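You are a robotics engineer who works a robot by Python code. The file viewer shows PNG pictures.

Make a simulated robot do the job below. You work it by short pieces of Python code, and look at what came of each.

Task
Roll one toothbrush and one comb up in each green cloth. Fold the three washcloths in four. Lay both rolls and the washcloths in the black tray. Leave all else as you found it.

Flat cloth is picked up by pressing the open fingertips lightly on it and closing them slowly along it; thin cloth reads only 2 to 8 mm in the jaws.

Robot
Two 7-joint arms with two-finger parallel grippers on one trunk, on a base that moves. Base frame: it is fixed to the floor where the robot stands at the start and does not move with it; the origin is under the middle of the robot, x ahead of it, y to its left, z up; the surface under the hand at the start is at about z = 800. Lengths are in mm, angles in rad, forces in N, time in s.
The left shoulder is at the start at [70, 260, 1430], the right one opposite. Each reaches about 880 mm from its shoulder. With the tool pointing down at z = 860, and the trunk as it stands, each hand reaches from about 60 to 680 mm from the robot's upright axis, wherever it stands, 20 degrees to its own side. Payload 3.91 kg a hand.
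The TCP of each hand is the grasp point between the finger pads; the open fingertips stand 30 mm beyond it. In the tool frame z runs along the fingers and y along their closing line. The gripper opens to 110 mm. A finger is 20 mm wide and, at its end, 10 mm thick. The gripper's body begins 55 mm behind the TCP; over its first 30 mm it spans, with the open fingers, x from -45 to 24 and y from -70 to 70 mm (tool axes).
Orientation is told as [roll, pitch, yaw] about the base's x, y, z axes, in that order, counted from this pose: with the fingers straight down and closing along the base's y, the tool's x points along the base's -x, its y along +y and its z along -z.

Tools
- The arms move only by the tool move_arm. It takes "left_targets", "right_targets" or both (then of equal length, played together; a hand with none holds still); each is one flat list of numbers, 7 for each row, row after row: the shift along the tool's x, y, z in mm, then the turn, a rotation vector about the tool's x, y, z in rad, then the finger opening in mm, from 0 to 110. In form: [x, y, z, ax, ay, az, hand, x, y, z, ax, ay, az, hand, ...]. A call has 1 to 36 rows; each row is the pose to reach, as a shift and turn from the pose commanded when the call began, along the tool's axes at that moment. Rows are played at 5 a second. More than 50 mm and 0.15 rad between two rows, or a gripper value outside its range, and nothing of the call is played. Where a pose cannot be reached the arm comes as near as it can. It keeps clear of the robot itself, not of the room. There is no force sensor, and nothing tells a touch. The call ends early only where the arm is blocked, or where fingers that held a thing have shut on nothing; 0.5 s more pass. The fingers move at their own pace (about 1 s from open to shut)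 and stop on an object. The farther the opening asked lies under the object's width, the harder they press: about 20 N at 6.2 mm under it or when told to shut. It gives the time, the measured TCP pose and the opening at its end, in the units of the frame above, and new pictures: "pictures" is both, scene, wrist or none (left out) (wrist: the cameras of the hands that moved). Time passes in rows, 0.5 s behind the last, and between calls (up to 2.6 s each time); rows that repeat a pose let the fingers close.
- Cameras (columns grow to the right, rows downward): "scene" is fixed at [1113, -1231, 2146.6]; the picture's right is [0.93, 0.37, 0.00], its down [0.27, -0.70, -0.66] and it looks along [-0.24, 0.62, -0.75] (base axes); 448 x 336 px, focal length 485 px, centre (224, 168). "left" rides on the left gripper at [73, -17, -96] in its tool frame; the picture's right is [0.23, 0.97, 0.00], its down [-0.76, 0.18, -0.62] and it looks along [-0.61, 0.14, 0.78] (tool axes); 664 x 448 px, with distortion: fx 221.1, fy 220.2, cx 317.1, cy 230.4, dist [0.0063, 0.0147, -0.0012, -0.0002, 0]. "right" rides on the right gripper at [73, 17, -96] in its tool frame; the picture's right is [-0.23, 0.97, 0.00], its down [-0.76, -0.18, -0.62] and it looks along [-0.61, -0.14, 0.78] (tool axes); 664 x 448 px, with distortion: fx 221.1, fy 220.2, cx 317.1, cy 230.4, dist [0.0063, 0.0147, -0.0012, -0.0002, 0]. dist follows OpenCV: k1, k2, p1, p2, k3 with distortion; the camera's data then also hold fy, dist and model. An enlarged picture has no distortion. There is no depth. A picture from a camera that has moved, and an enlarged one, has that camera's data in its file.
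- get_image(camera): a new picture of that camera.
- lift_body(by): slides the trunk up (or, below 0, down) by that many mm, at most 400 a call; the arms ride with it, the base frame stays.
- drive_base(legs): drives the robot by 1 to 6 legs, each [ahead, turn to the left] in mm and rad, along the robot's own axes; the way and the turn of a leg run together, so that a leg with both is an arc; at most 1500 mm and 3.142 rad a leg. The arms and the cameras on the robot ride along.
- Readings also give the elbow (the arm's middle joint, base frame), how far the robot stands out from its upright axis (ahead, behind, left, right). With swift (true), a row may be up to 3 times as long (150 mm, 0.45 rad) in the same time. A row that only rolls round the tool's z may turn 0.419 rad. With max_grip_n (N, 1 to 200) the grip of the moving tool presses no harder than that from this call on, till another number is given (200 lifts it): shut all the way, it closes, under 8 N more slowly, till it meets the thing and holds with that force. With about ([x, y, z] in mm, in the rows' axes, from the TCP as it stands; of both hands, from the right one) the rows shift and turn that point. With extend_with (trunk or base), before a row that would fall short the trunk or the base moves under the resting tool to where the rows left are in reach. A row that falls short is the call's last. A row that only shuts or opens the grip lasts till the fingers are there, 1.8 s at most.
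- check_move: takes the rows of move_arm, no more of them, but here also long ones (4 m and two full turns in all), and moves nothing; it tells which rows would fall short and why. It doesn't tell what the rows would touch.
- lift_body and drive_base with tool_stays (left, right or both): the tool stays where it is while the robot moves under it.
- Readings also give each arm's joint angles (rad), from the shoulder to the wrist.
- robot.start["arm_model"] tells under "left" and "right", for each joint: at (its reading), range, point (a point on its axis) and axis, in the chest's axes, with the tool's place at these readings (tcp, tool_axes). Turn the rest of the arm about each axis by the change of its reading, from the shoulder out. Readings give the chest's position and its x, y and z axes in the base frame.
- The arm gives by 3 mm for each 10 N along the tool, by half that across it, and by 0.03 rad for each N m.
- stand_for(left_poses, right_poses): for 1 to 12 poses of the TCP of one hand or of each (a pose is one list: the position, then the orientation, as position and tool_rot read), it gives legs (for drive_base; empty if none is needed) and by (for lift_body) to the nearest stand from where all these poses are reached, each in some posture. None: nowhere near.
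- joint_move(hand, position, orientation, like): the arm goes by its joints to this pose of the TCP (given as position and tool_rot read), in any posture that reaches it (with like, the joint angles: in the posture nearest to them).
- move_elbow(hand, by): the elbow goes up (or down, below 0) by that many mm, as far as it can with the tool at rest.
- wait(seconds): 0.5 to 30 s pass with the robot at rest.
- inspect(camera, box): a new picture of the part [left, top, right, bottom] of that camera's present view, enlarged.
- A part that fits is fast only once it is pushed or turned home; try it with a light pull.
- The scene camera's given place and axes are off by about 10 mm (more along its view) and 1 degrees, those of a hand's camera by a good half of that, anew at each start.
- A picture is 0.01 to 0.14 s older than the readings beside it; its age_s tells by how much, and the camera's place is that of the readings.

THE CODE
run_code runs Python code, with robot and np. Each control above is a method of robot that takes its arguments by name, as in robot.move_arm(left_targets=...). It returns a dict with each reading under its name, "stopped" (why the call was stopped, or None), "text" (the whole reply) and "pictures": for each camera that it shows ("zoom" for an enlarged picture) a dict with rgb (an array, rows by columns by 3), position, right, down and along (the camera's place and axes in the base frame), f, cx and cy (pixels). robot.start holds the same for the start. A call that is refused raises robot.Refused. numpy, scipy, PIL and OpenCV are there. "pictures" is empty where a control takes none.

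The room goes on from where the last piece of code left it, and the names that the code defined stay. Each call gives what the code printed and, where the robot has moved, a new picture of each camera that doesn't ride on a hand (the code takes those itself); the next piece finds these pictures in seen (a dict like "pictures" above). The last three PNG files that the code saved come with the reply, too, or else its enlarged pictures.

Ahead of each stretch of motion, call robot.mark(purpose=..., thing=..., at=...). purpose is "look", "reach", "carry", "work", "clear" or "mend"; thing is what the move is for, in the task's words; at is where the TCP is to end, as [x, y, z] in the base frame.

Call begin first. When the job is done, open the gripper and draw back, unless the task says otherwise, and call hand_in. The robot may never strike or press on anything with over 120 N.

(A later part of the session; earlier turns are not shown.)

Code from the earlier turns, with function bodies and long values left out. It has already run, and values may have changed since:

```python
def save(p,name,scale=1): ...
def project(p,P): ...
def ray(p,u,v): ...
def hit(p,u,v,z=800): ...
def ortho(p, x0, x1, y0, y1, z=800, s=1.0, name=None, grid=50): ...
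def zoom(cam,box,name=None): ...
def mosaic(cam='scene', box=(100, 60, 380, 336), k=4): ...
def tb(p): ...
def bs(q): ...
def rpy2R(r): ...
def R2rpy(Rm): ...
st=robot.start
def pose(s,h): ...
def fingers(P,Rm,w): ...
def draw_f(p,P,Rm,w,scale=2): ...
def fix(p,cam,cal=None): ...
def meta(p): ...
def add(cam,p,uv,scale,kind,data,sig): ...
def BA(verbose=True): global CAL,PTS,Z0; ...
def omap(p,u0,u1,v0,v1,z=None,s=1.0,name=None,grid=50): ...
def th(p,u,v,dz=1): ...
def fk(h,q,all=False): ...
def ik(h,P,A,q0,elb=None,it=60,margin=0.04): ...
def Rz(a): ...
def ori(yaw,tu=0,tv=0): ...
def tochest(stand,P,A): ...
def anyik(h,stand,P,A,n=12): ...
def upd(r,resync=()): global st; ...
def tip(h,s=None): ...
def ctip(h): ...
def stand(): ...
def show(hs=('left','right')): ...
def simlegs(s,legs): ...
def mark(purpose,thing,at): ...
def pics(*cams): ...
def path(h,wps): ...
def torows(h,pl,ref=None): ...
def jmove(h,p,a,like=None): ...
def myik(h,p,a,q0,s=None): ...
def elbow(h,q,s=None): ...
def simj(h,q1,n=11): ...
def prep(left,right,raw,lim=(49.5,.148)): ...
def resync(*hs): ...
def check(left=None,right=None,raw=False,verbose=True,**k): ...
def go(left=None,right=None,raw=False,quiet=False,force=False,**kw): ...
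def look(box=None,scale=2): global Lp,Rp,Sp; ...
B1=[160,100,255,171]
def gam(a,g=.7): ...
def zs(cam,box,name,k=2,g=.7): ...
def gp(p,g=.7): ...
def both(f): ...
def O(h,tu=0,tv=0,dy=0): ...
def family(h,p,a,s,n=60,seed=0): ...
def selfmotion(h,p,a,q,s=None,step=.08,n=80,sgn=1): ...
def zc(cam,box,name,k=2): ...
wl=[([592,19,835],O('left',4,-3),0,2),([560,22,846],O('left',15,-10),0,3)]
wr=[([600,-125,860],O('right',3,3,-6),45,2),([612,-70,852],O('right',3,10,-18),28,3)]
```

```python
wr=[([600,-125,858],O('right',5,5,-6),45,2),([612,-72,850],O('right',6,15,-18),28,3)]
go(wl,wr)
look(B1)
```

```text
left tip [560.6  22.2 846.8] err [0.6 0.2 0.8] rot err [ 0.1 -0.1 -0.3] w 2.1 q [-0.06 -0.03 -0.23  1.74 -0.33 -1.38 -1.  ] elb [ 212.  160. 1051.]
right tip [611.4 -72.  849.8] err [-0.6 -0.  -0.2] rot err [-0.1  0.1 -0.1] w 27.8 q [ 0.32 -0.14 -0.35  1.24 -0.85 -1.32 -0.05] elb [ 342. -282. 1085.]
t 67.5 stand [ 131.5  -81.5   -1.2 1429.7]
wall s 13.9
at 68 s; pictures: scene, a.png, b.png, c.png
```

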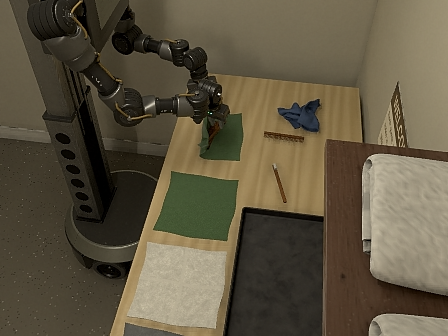

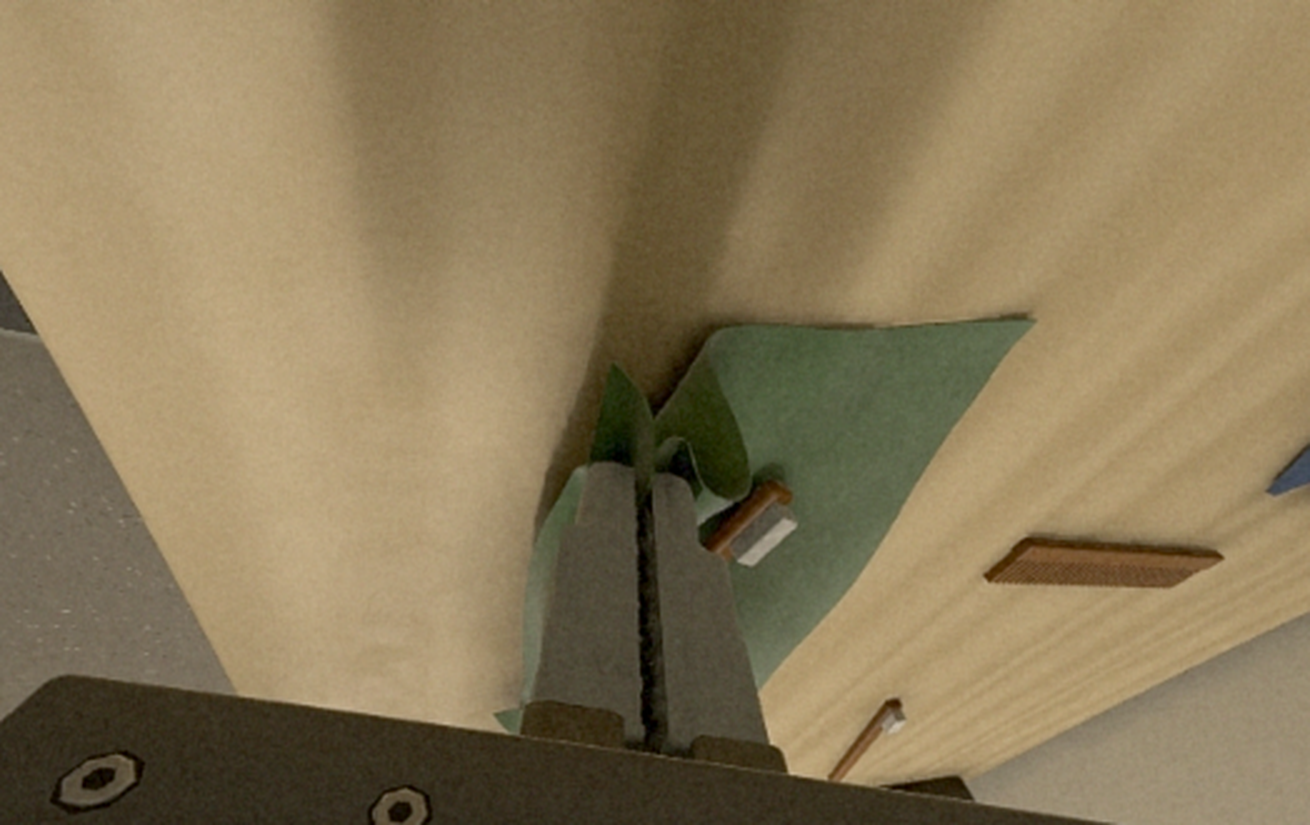

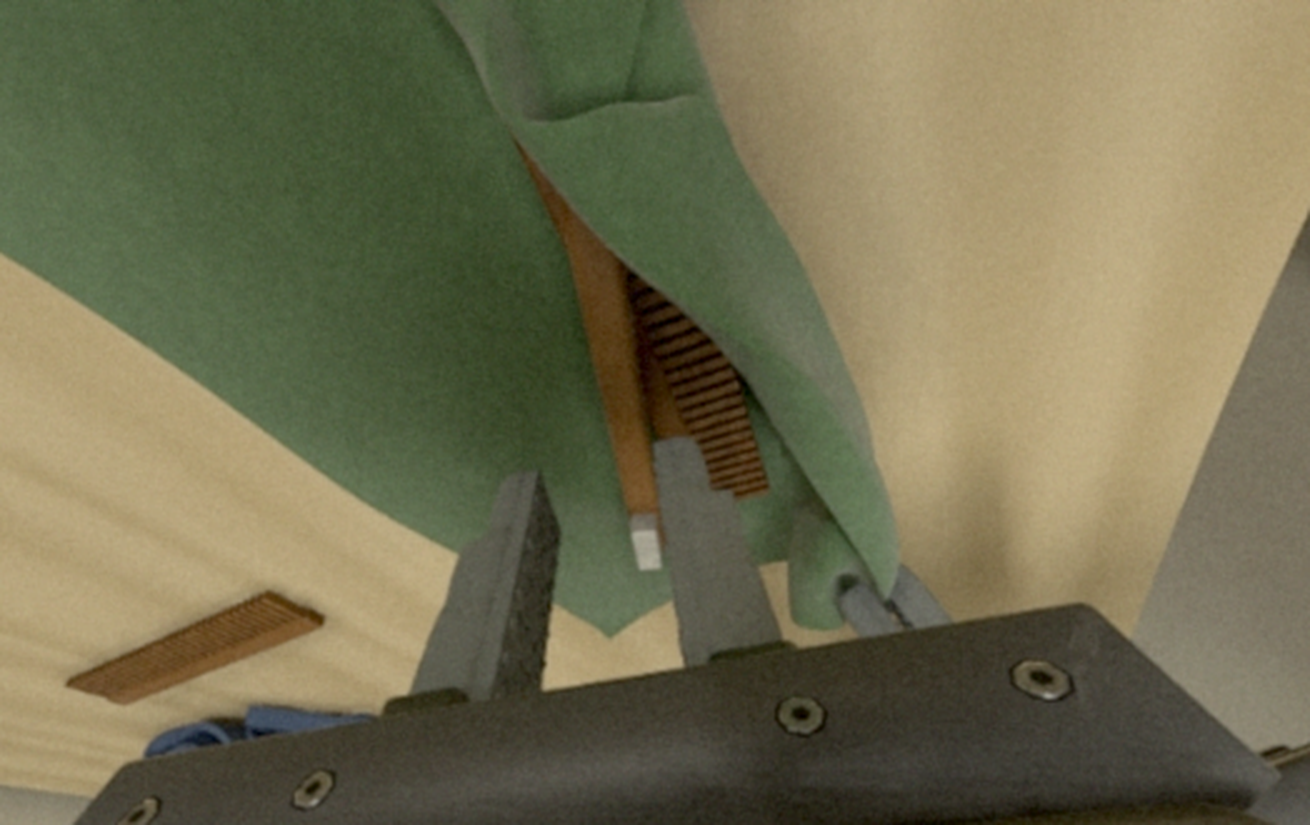

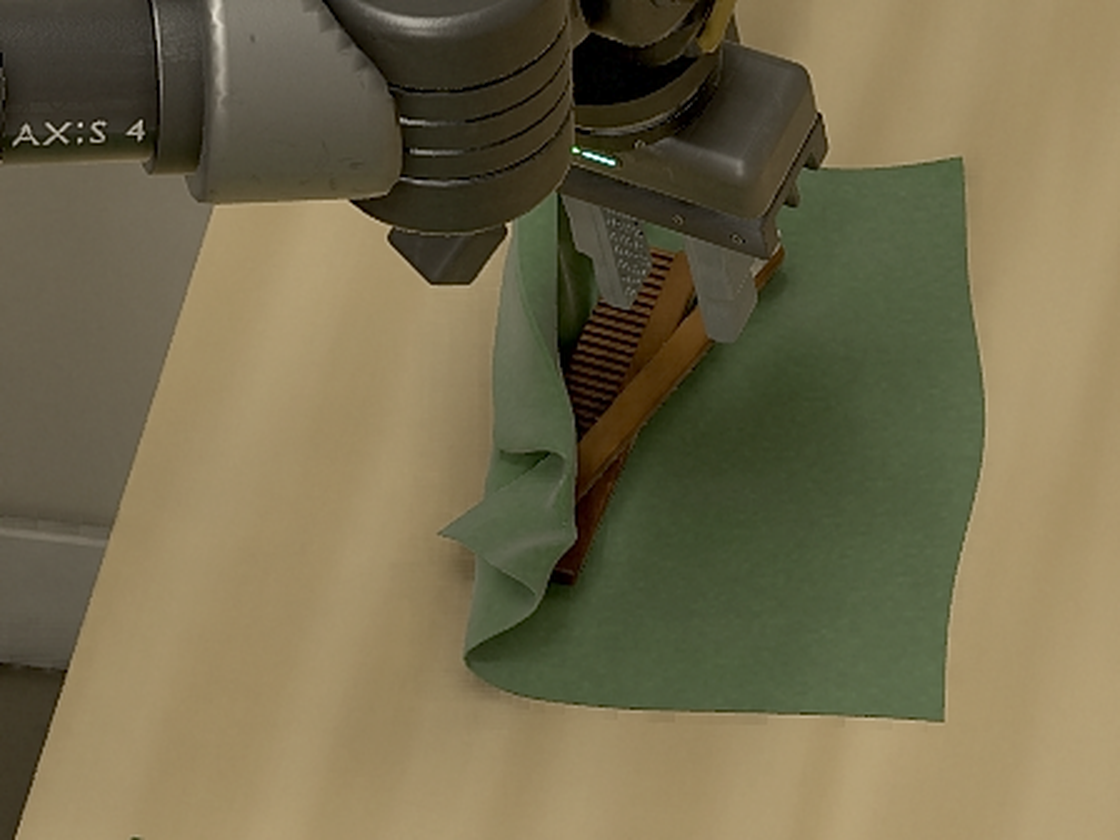

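```python
zr=zoom('right',[230,0,480,270])
omap(gp(fix(zr,'right')),520,740,-240,80,z=809,s=4,name='a.png',grid=10)
omap(gp(fix(Sp,'scene')),520,740,-240,80,z=809,s=4,name='b.png',grid=10)
```

```text
at 68 s; pictures: a.png, b.png
```

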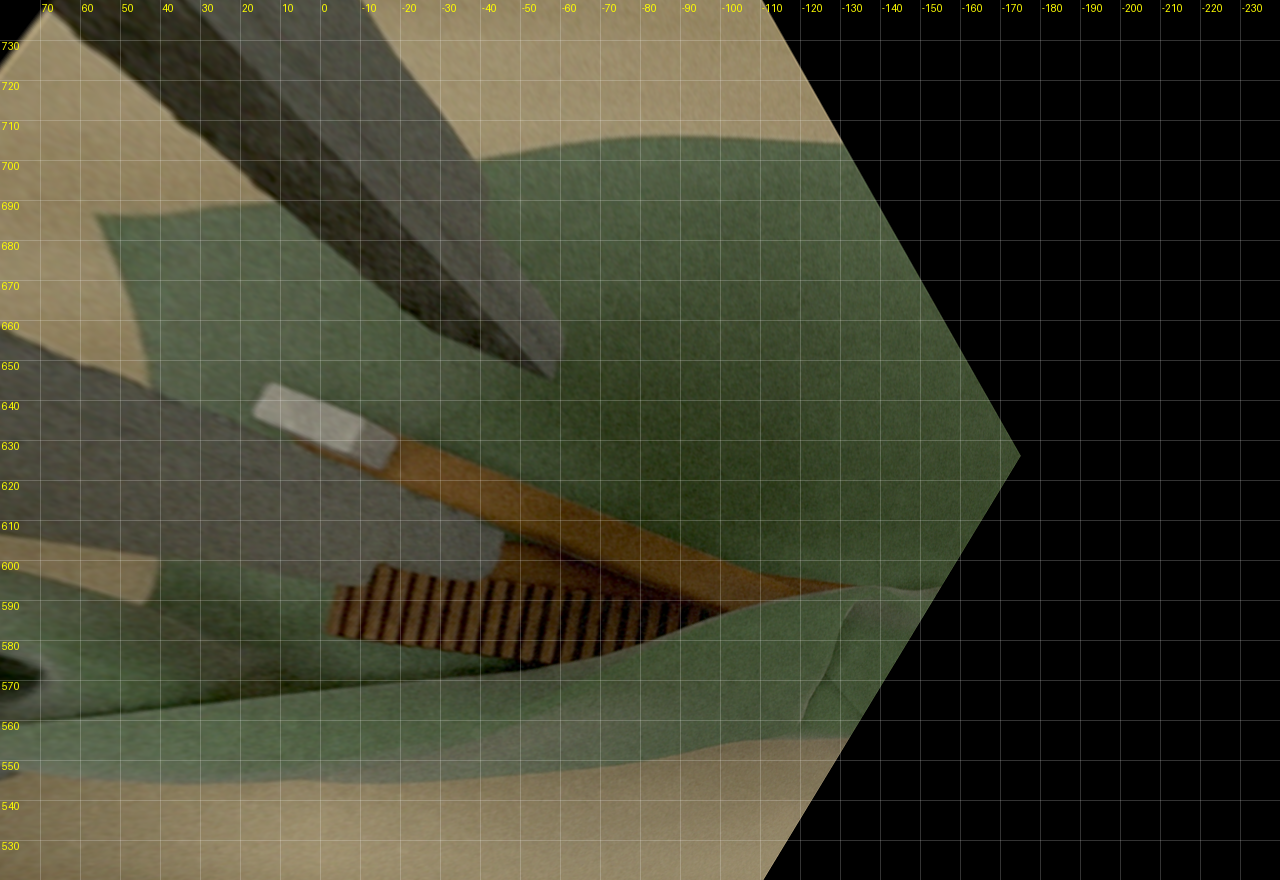

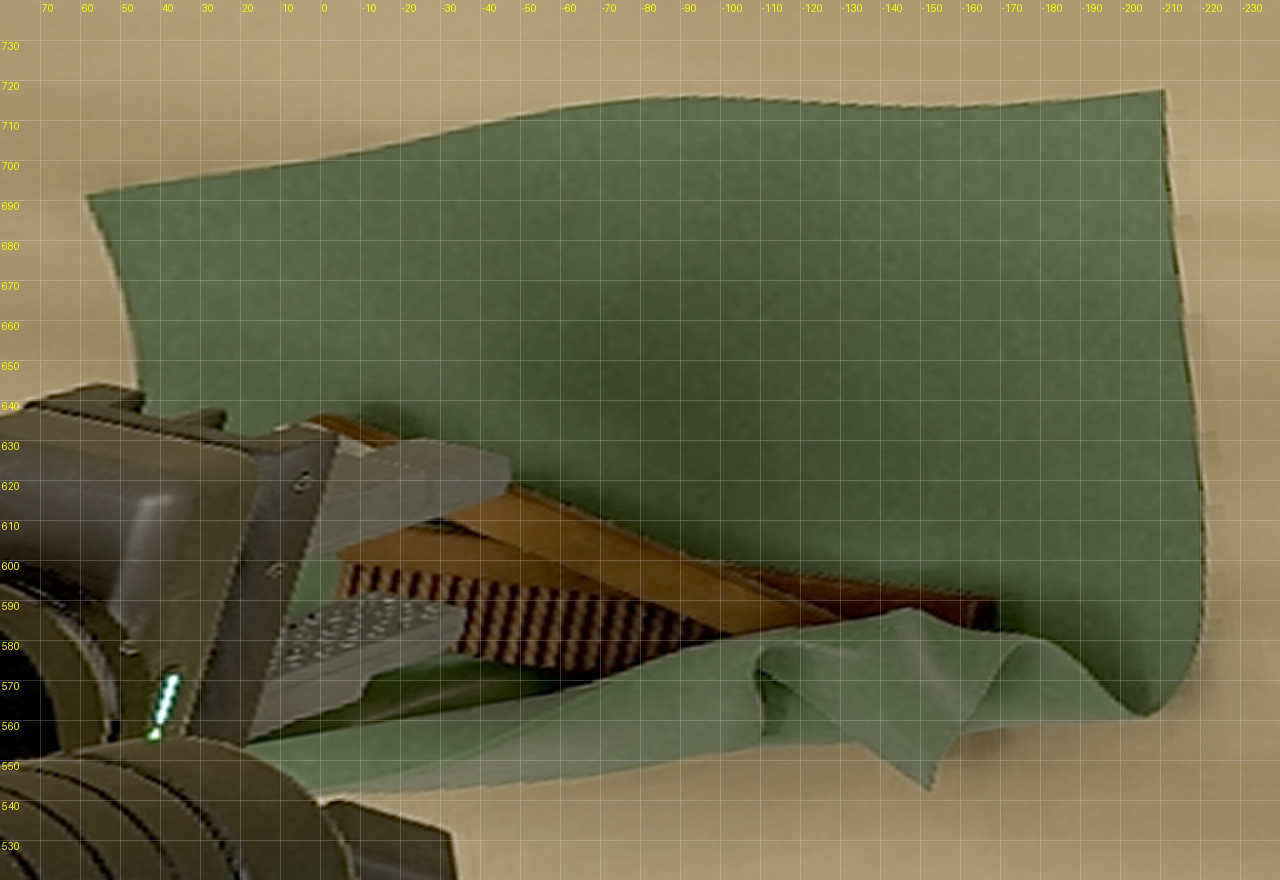

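```python
mark('mend','green cloth',[505,26,842])
go(left=[([535,24,840],O('left',15,-10),0,2),([510,26,814],O('left',12,-8),0,3)])
look(B1)
```

```text
left tip [510.4  26.5 813.9] err [ 0.4  0.5 -0.1] rot err [ 0.1 -0.1 -0.2] w 2.1 q [-0.13  0.06 -0.36  1.74 -0.26 -1.34 -0.93] elb [ 186.  190. 1051.]
t 68.9 stand [ 131.9  -81.8   -1.2 1429.7]
wall s 5.9
at 71 s; pictures: scene, a.png, b.png, c.png
```

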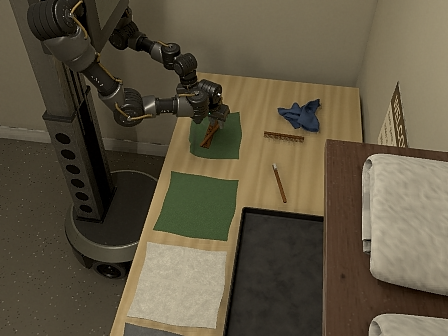

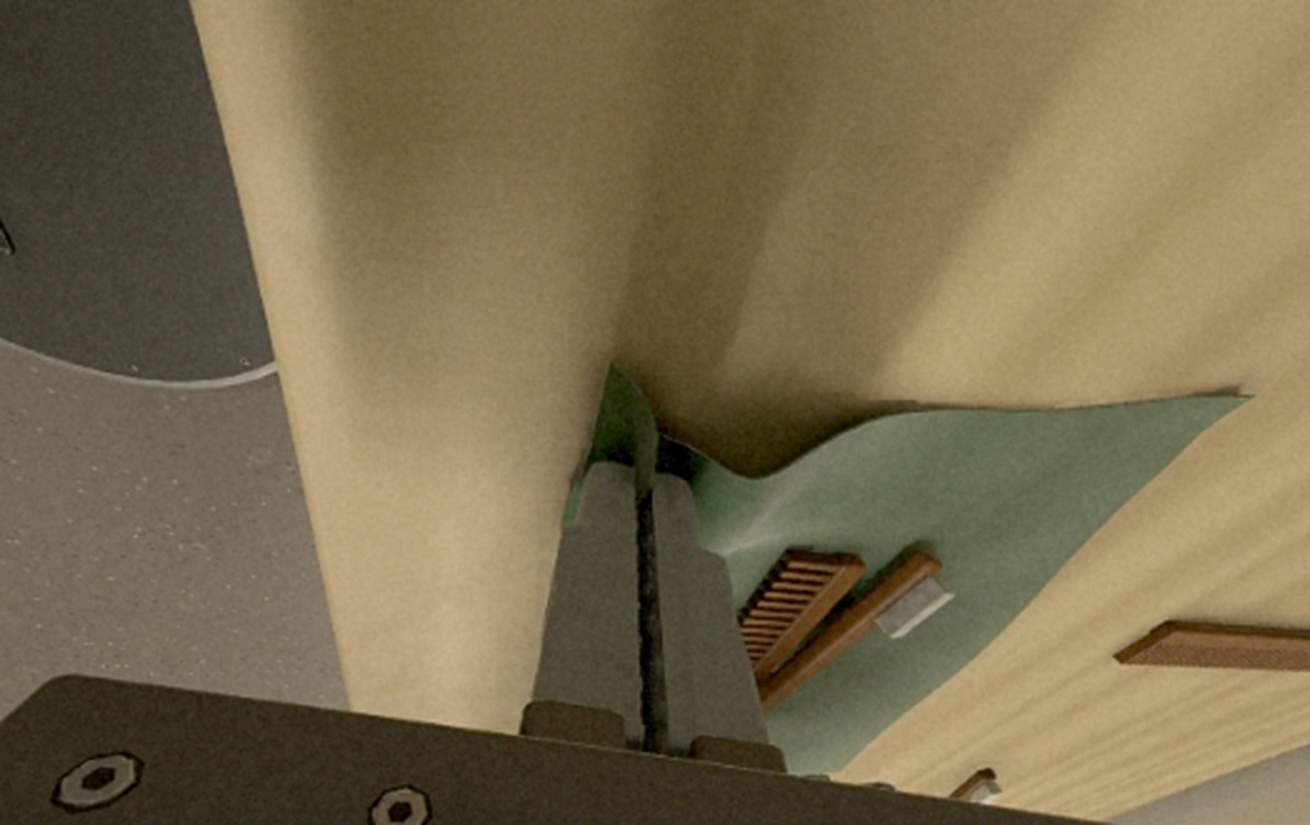

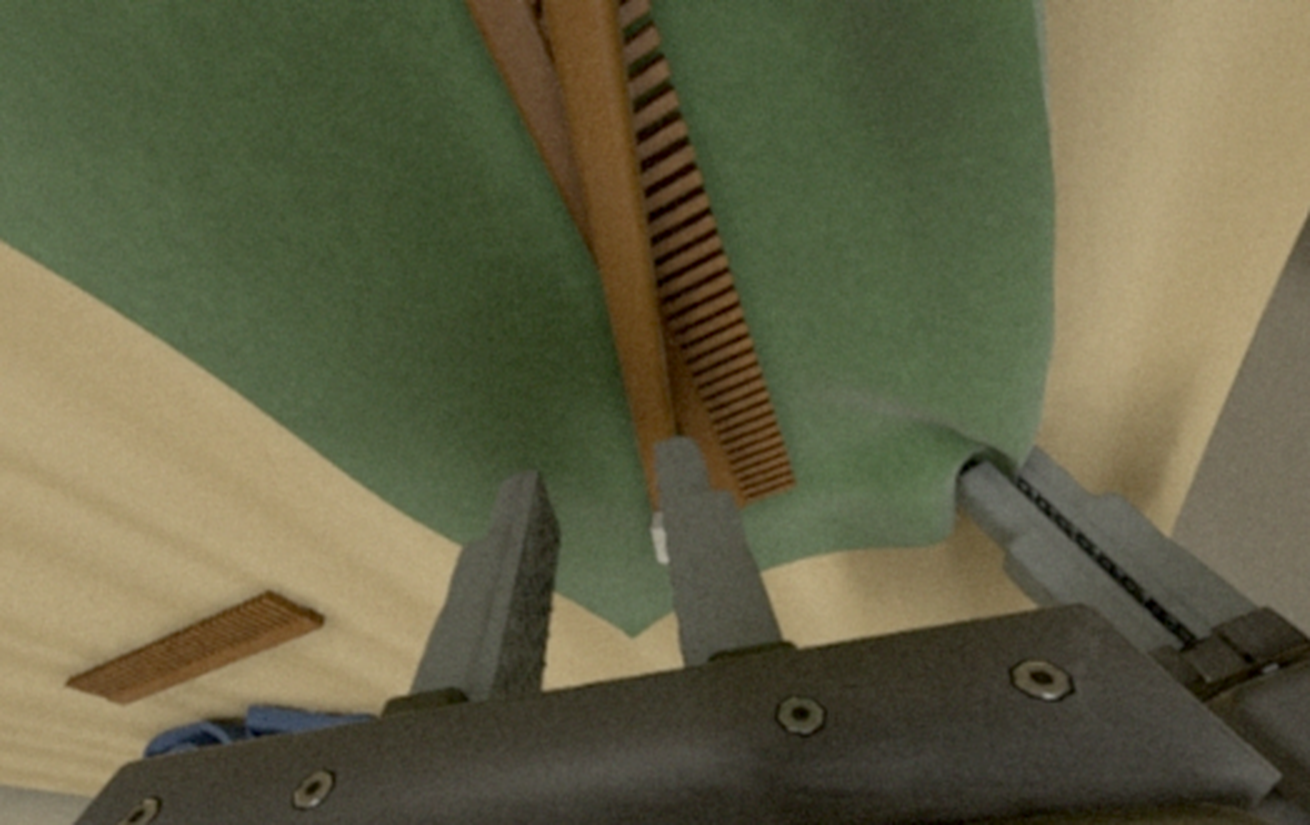

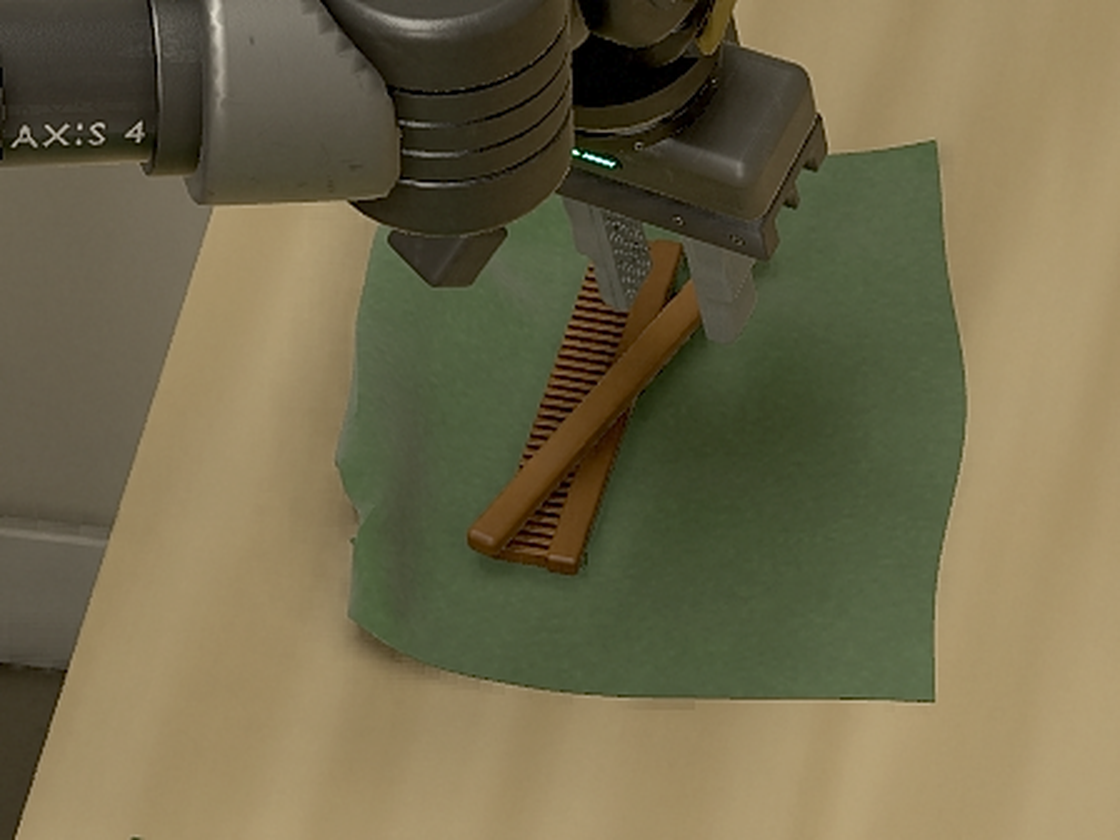

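```python
omap(gp(fix(Rp,'right')),470,740,-240,90,z=809,s=4,name='a.png',grid=10)
omap(gp(fix(Sp,'scene')),470,740,-240,90,z=809,s=4,name='b.png',grid=10)
zs('scene',[180,125,225,165],'c.png',2.5);
```

```text
at 71 s; pictures: a.png, b.png, c.png
```

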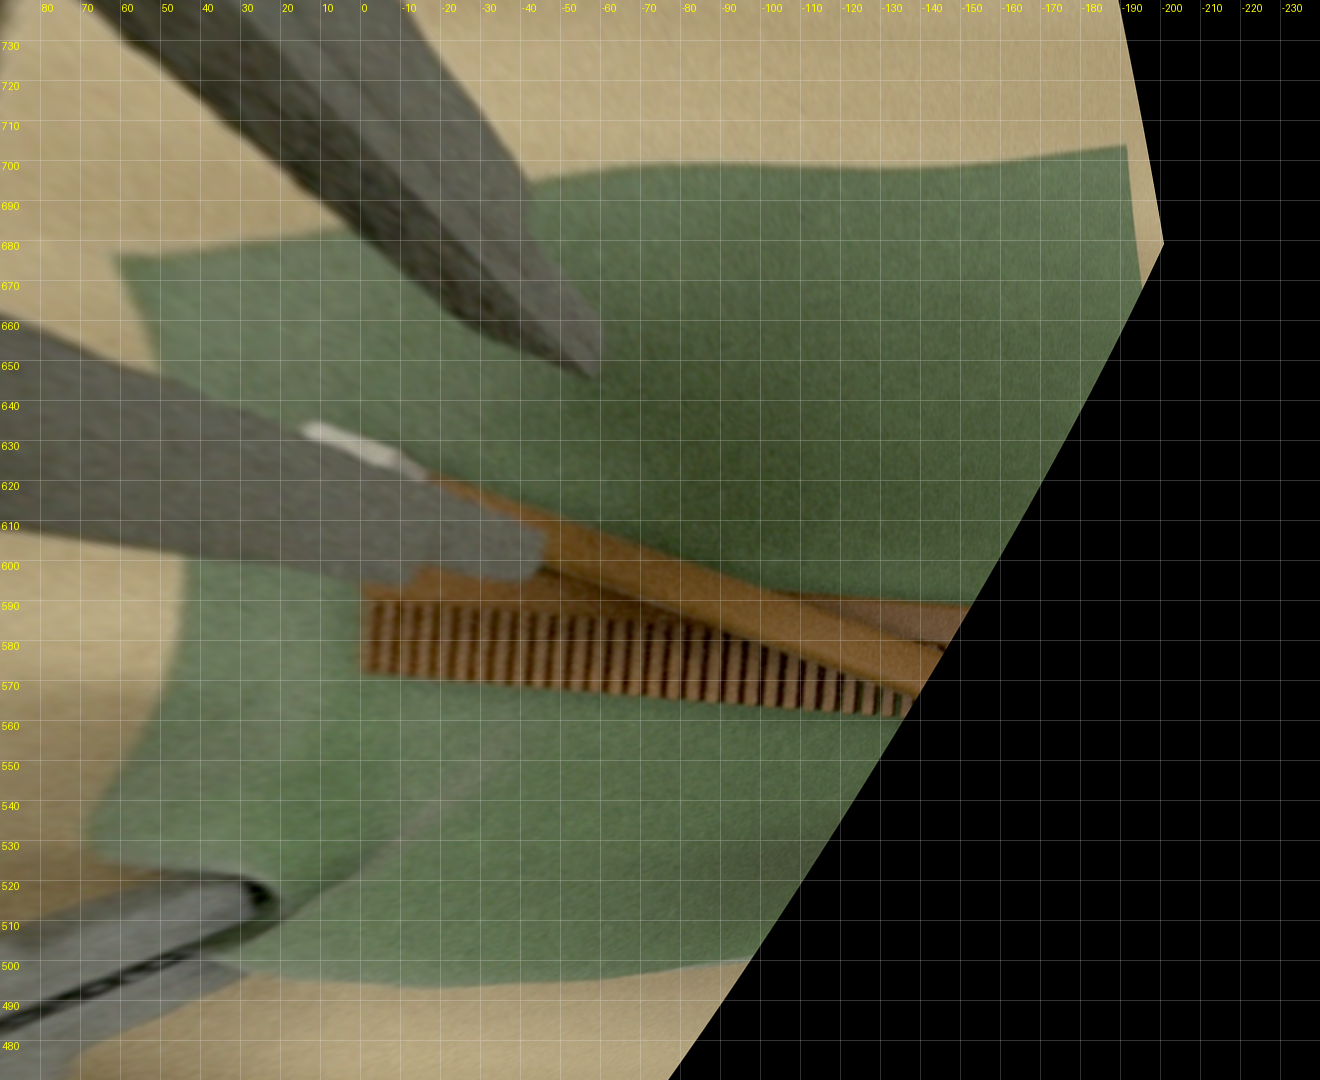

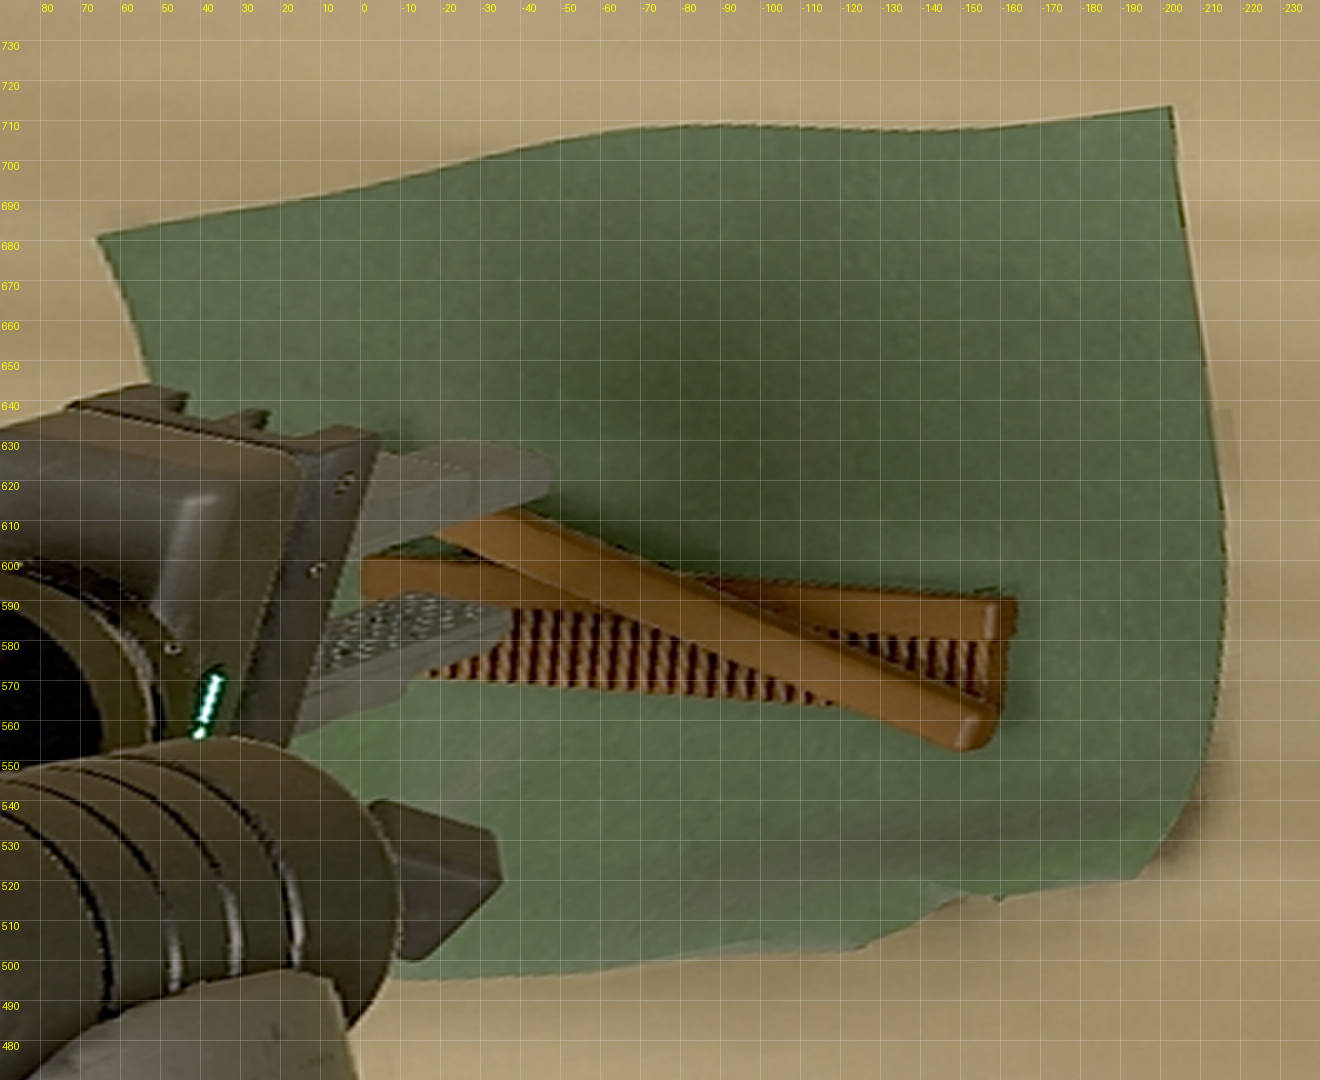

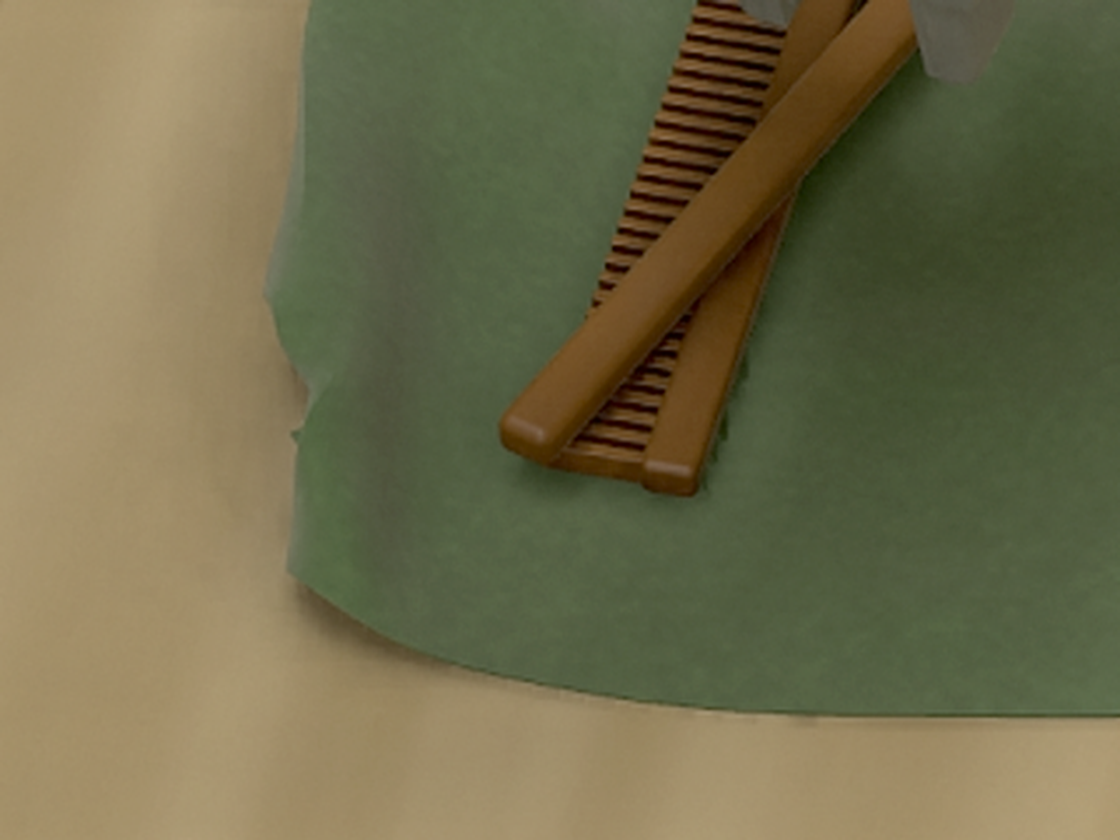

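```python
def OR2(h,yaw,tu=0,tv=0):
    # lean given in the turned frame
    return Rz(np.radians(yaw))@O(h,tu,tv)
mark('mend','toothbrush',[594,-78,842])
for tv in (6,9,12):
    A=OR2('right',-21.5,3,tv); g=[593.5,-78,810+10*np.sin(np.radians(tv))+.7]; A2=OR2('right',-4.3,3,tv); g2=[578,-77,g[2]+.8]
    wr=[([595,-77,826],OR2('right',-21.5,5,tv+2),26,2),(g,A,26,2),(g,A,24,1),(g,A,3,5),(g,A,3,1),([586,-77.5,g[2]+3],OR2('right',-13,3,tv),3,2),(g2,A2,3,2)]
    if check(right=wr): break
print(tv)
go(right=wr,max_grip_n=8)
look(B1)
```

```text
15 rows: every row is in reach
6
right tip [577.2 -77.8 812.1] err [-0.8 -0.8 -0.4] rot err [ 0.  -0.2  0. ] w 11.4 q [ 0.36 -0.09 -0.6   1.16 -0.8  -1.32 -0.12] elb [ 352. -295. 1087.]
t 74.9 stand [ 131.6  -81.8   -1.2 1429.7]
wall s 14.3
at 75 s; pictures: scene, a.png, b.png, c.png
```

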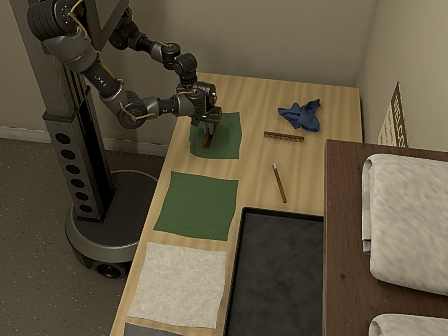

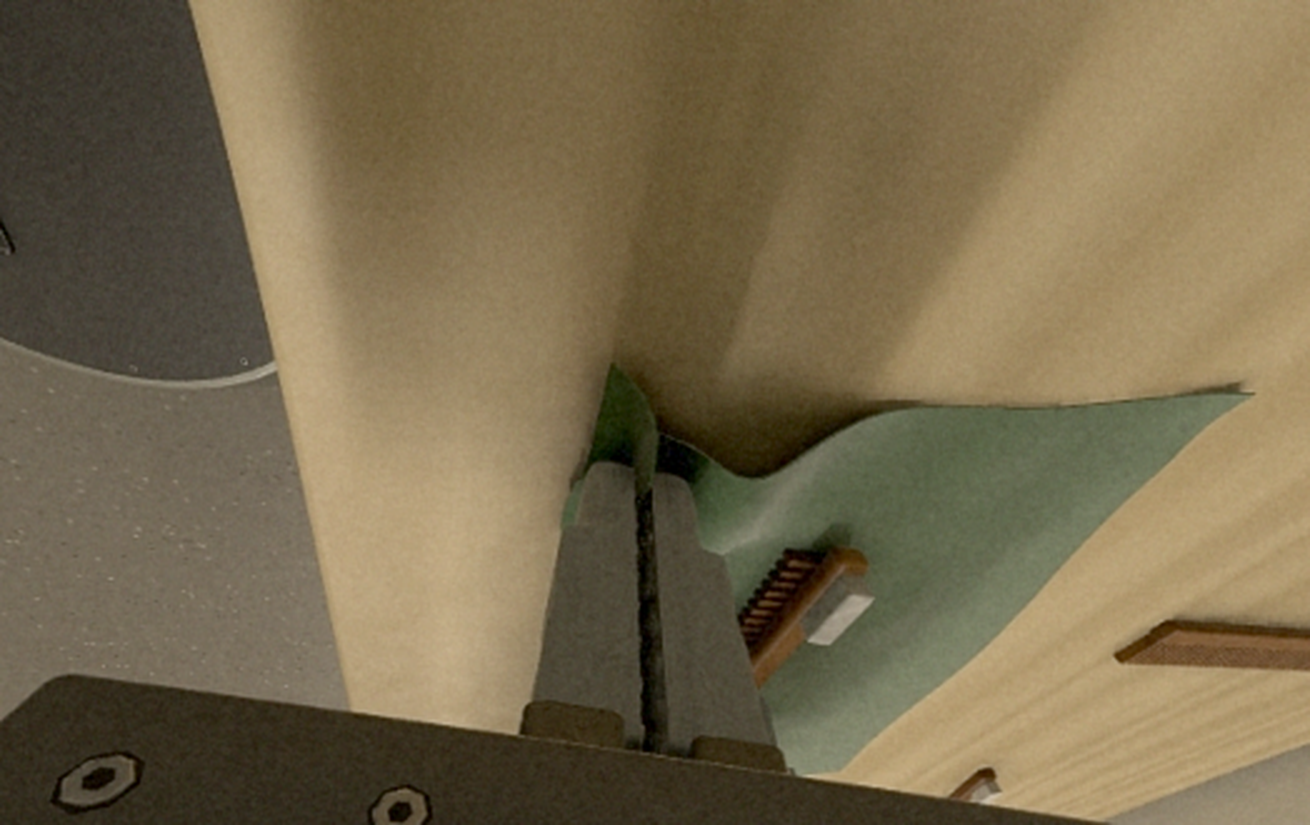

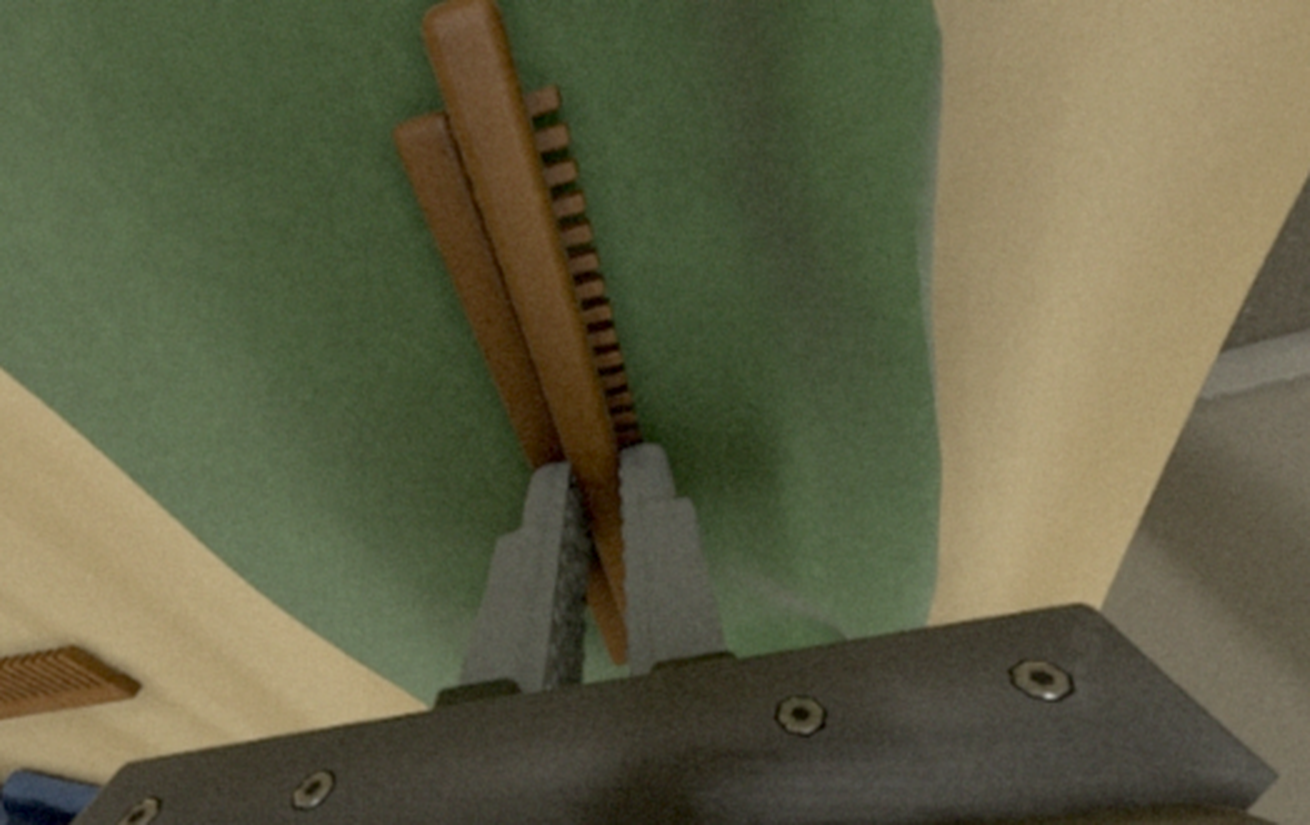

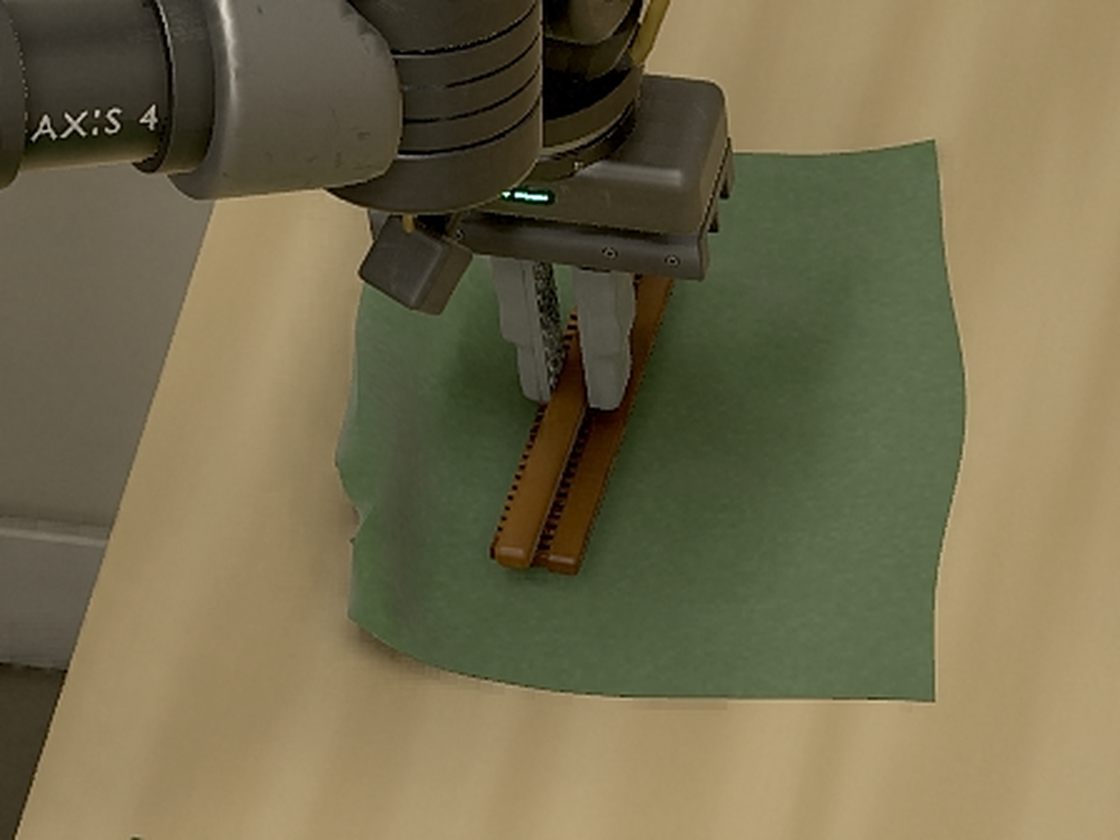

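```python
mark('mend','comb',[551,-80,834])
A=OR2('right',-4.3,2,6); g=[580.5,-78,803.4]; A2=OR2('right',6.8,2,6); g2=[551,-79,804]
go(right=[([578,-77,812.3],A,20,1),([580,-78,812],A,44,2),(g,A,42,2),(g,A,40,1),(g,A,25,5),(g,A,25,2)],max_grip_n=7)
print(st['right_gripper_width'])
if 27<st['right_gripper_width']<33:
    wr=[([579,-78,807.5],A,25,2),([554,-79,807.5],OR2('right',6,2,6),25,4),(g2,A2,25,2)]
    wl=[([506,26,811],O('left',12,-8),0,2),([500,27,807],O('left',12,-8),0,4),([500,27,807],O('left',12,-8),0,2)]
    go(wl,wr)
look(B1)
```

```text
right tip [579.9 -78.2 803. ] err [-0.6 -0.2 -0.4] rot err [-0.3  0.2  0. ] w 29.6 q [ 0.38 -0.1  -0.6   1.09 -0.78 -1.3  -0.14] elb [ 360. -291. 1091.]
t 78.0 stand [ 131.5  -81.8   -1.2 1429.7]
wall s 16.4
29.6
left tip [500.3  27.  807.7] err [0.3 0.  0.7] rot err [ 0.  -0.2 -0.2] w 2.1 q [-0.15  0.08 -0.38  1.74 -0.24 -1.31 -0.92] elb [ 180.  196. 1052.]
right tip [550.  -79.4 803.7] err [-1.  -0.4 -0.3] rot err [-0.2 -0.   0.1] w 29.6 q [ 0.33 -0.08 -0.61  1.17 -0.91 -1.32 -0.2 ] elb [ 344. -299. 1083.]
t 79.9 stand [ 131.4  -81.9   -1.2 1429.7]
wall s 6.0
at 80 s; pictures: scene, a.png, b.png, c.png
```

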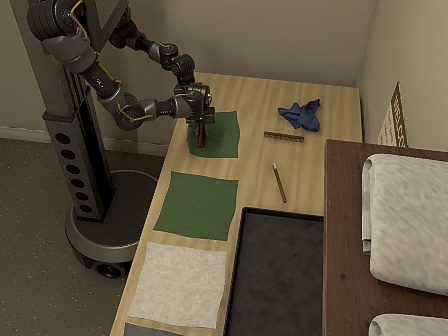

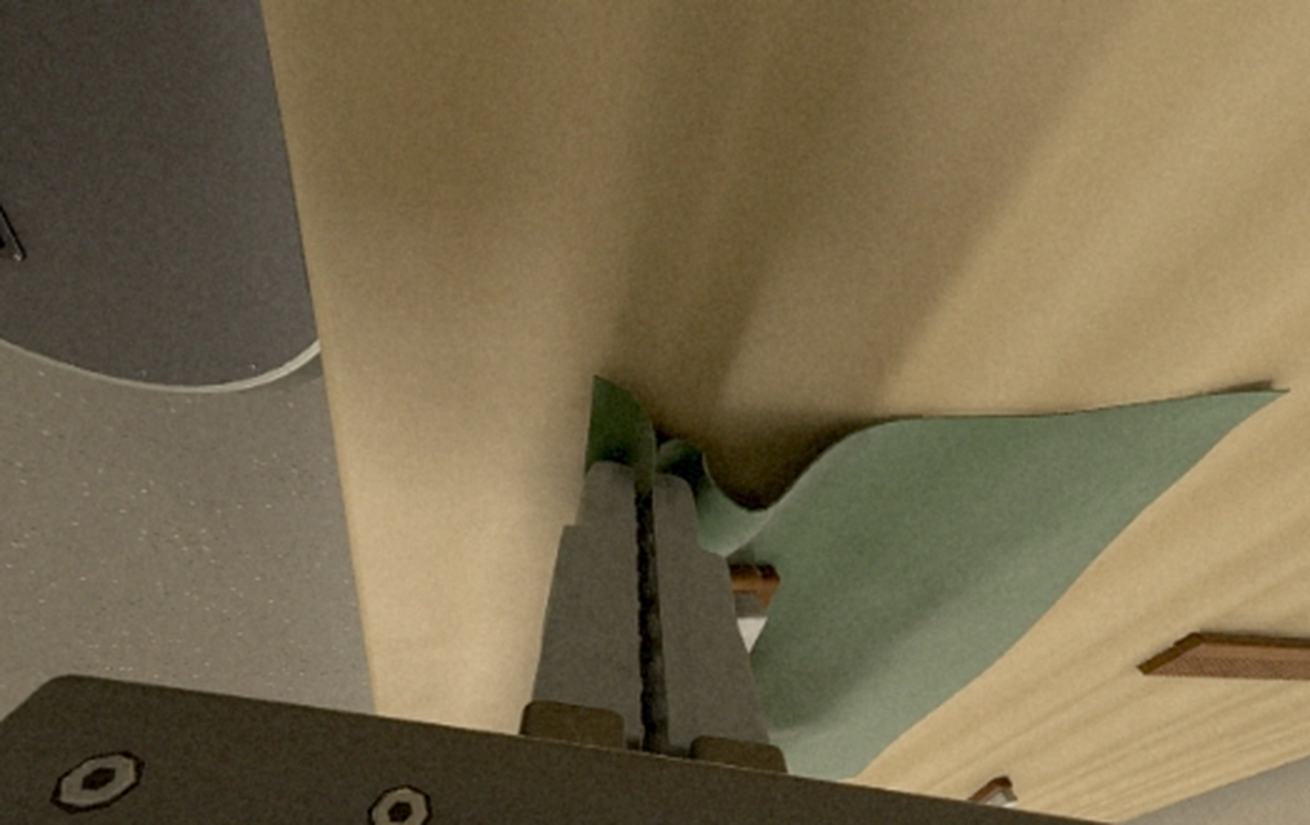

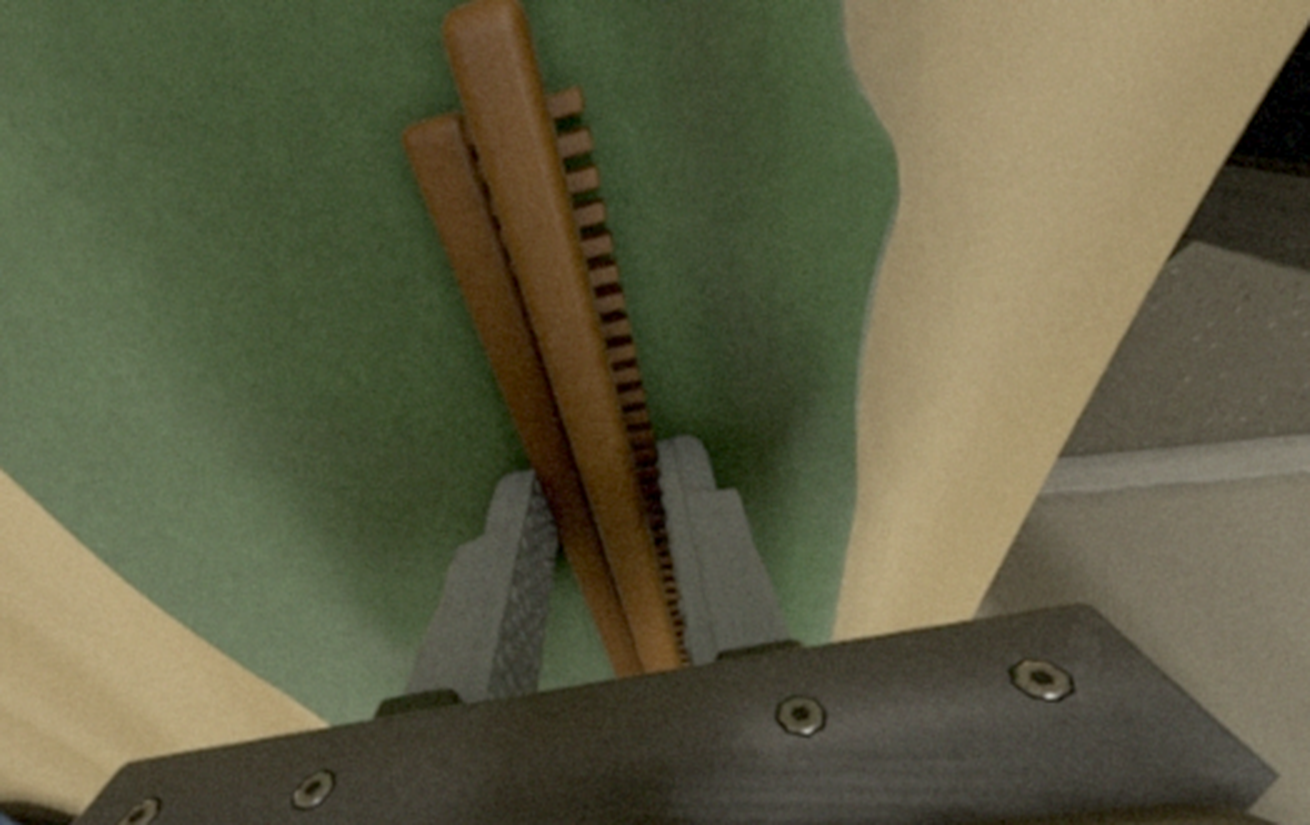

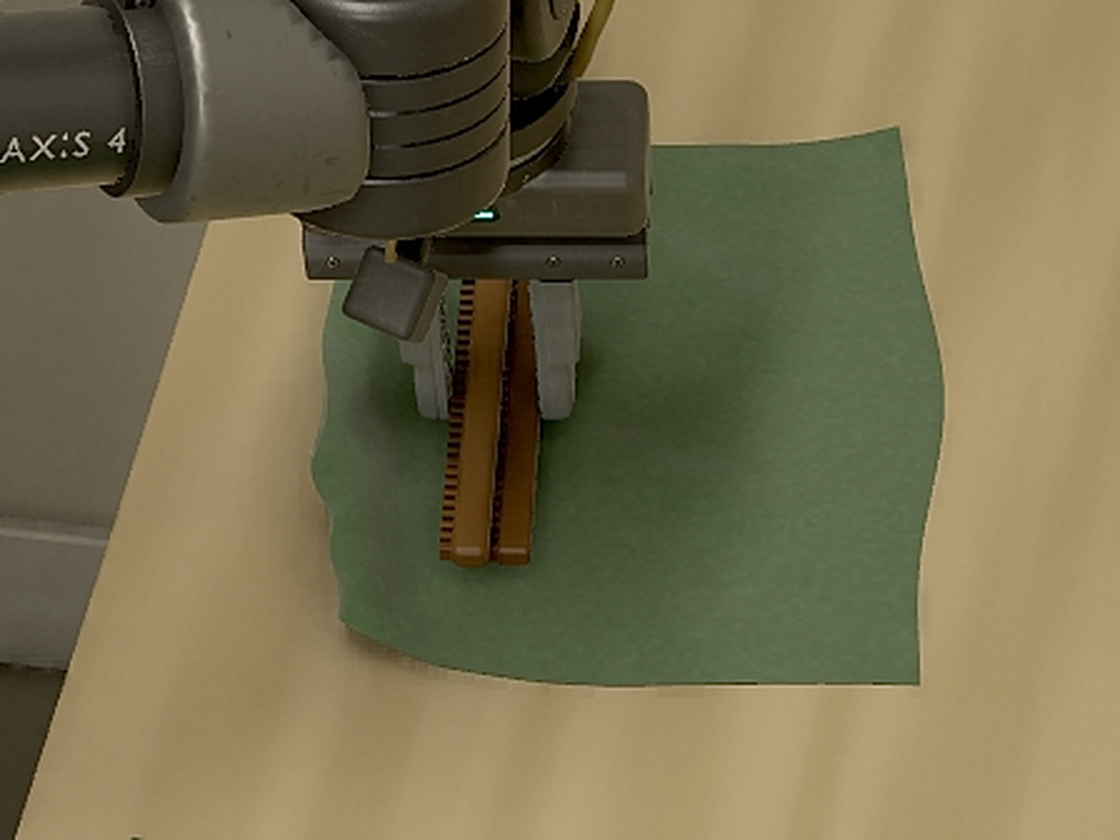

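```python
omap(gp(fix(Sp,'scene')),460,730,-240,100,z=801,s=4,name='a.png',grid=10)
omap(gp(fix(Rp,'right')),460,730,-240,100,z=820,s=4,name='b.png',grid=10)
omap(gp(fix(Sp,'scene')),460,730,-240,100,z=820,s=4,name='c.png',grid=10)
```

```text
at 80 s; pictures: a.png, b.png, c.png
```

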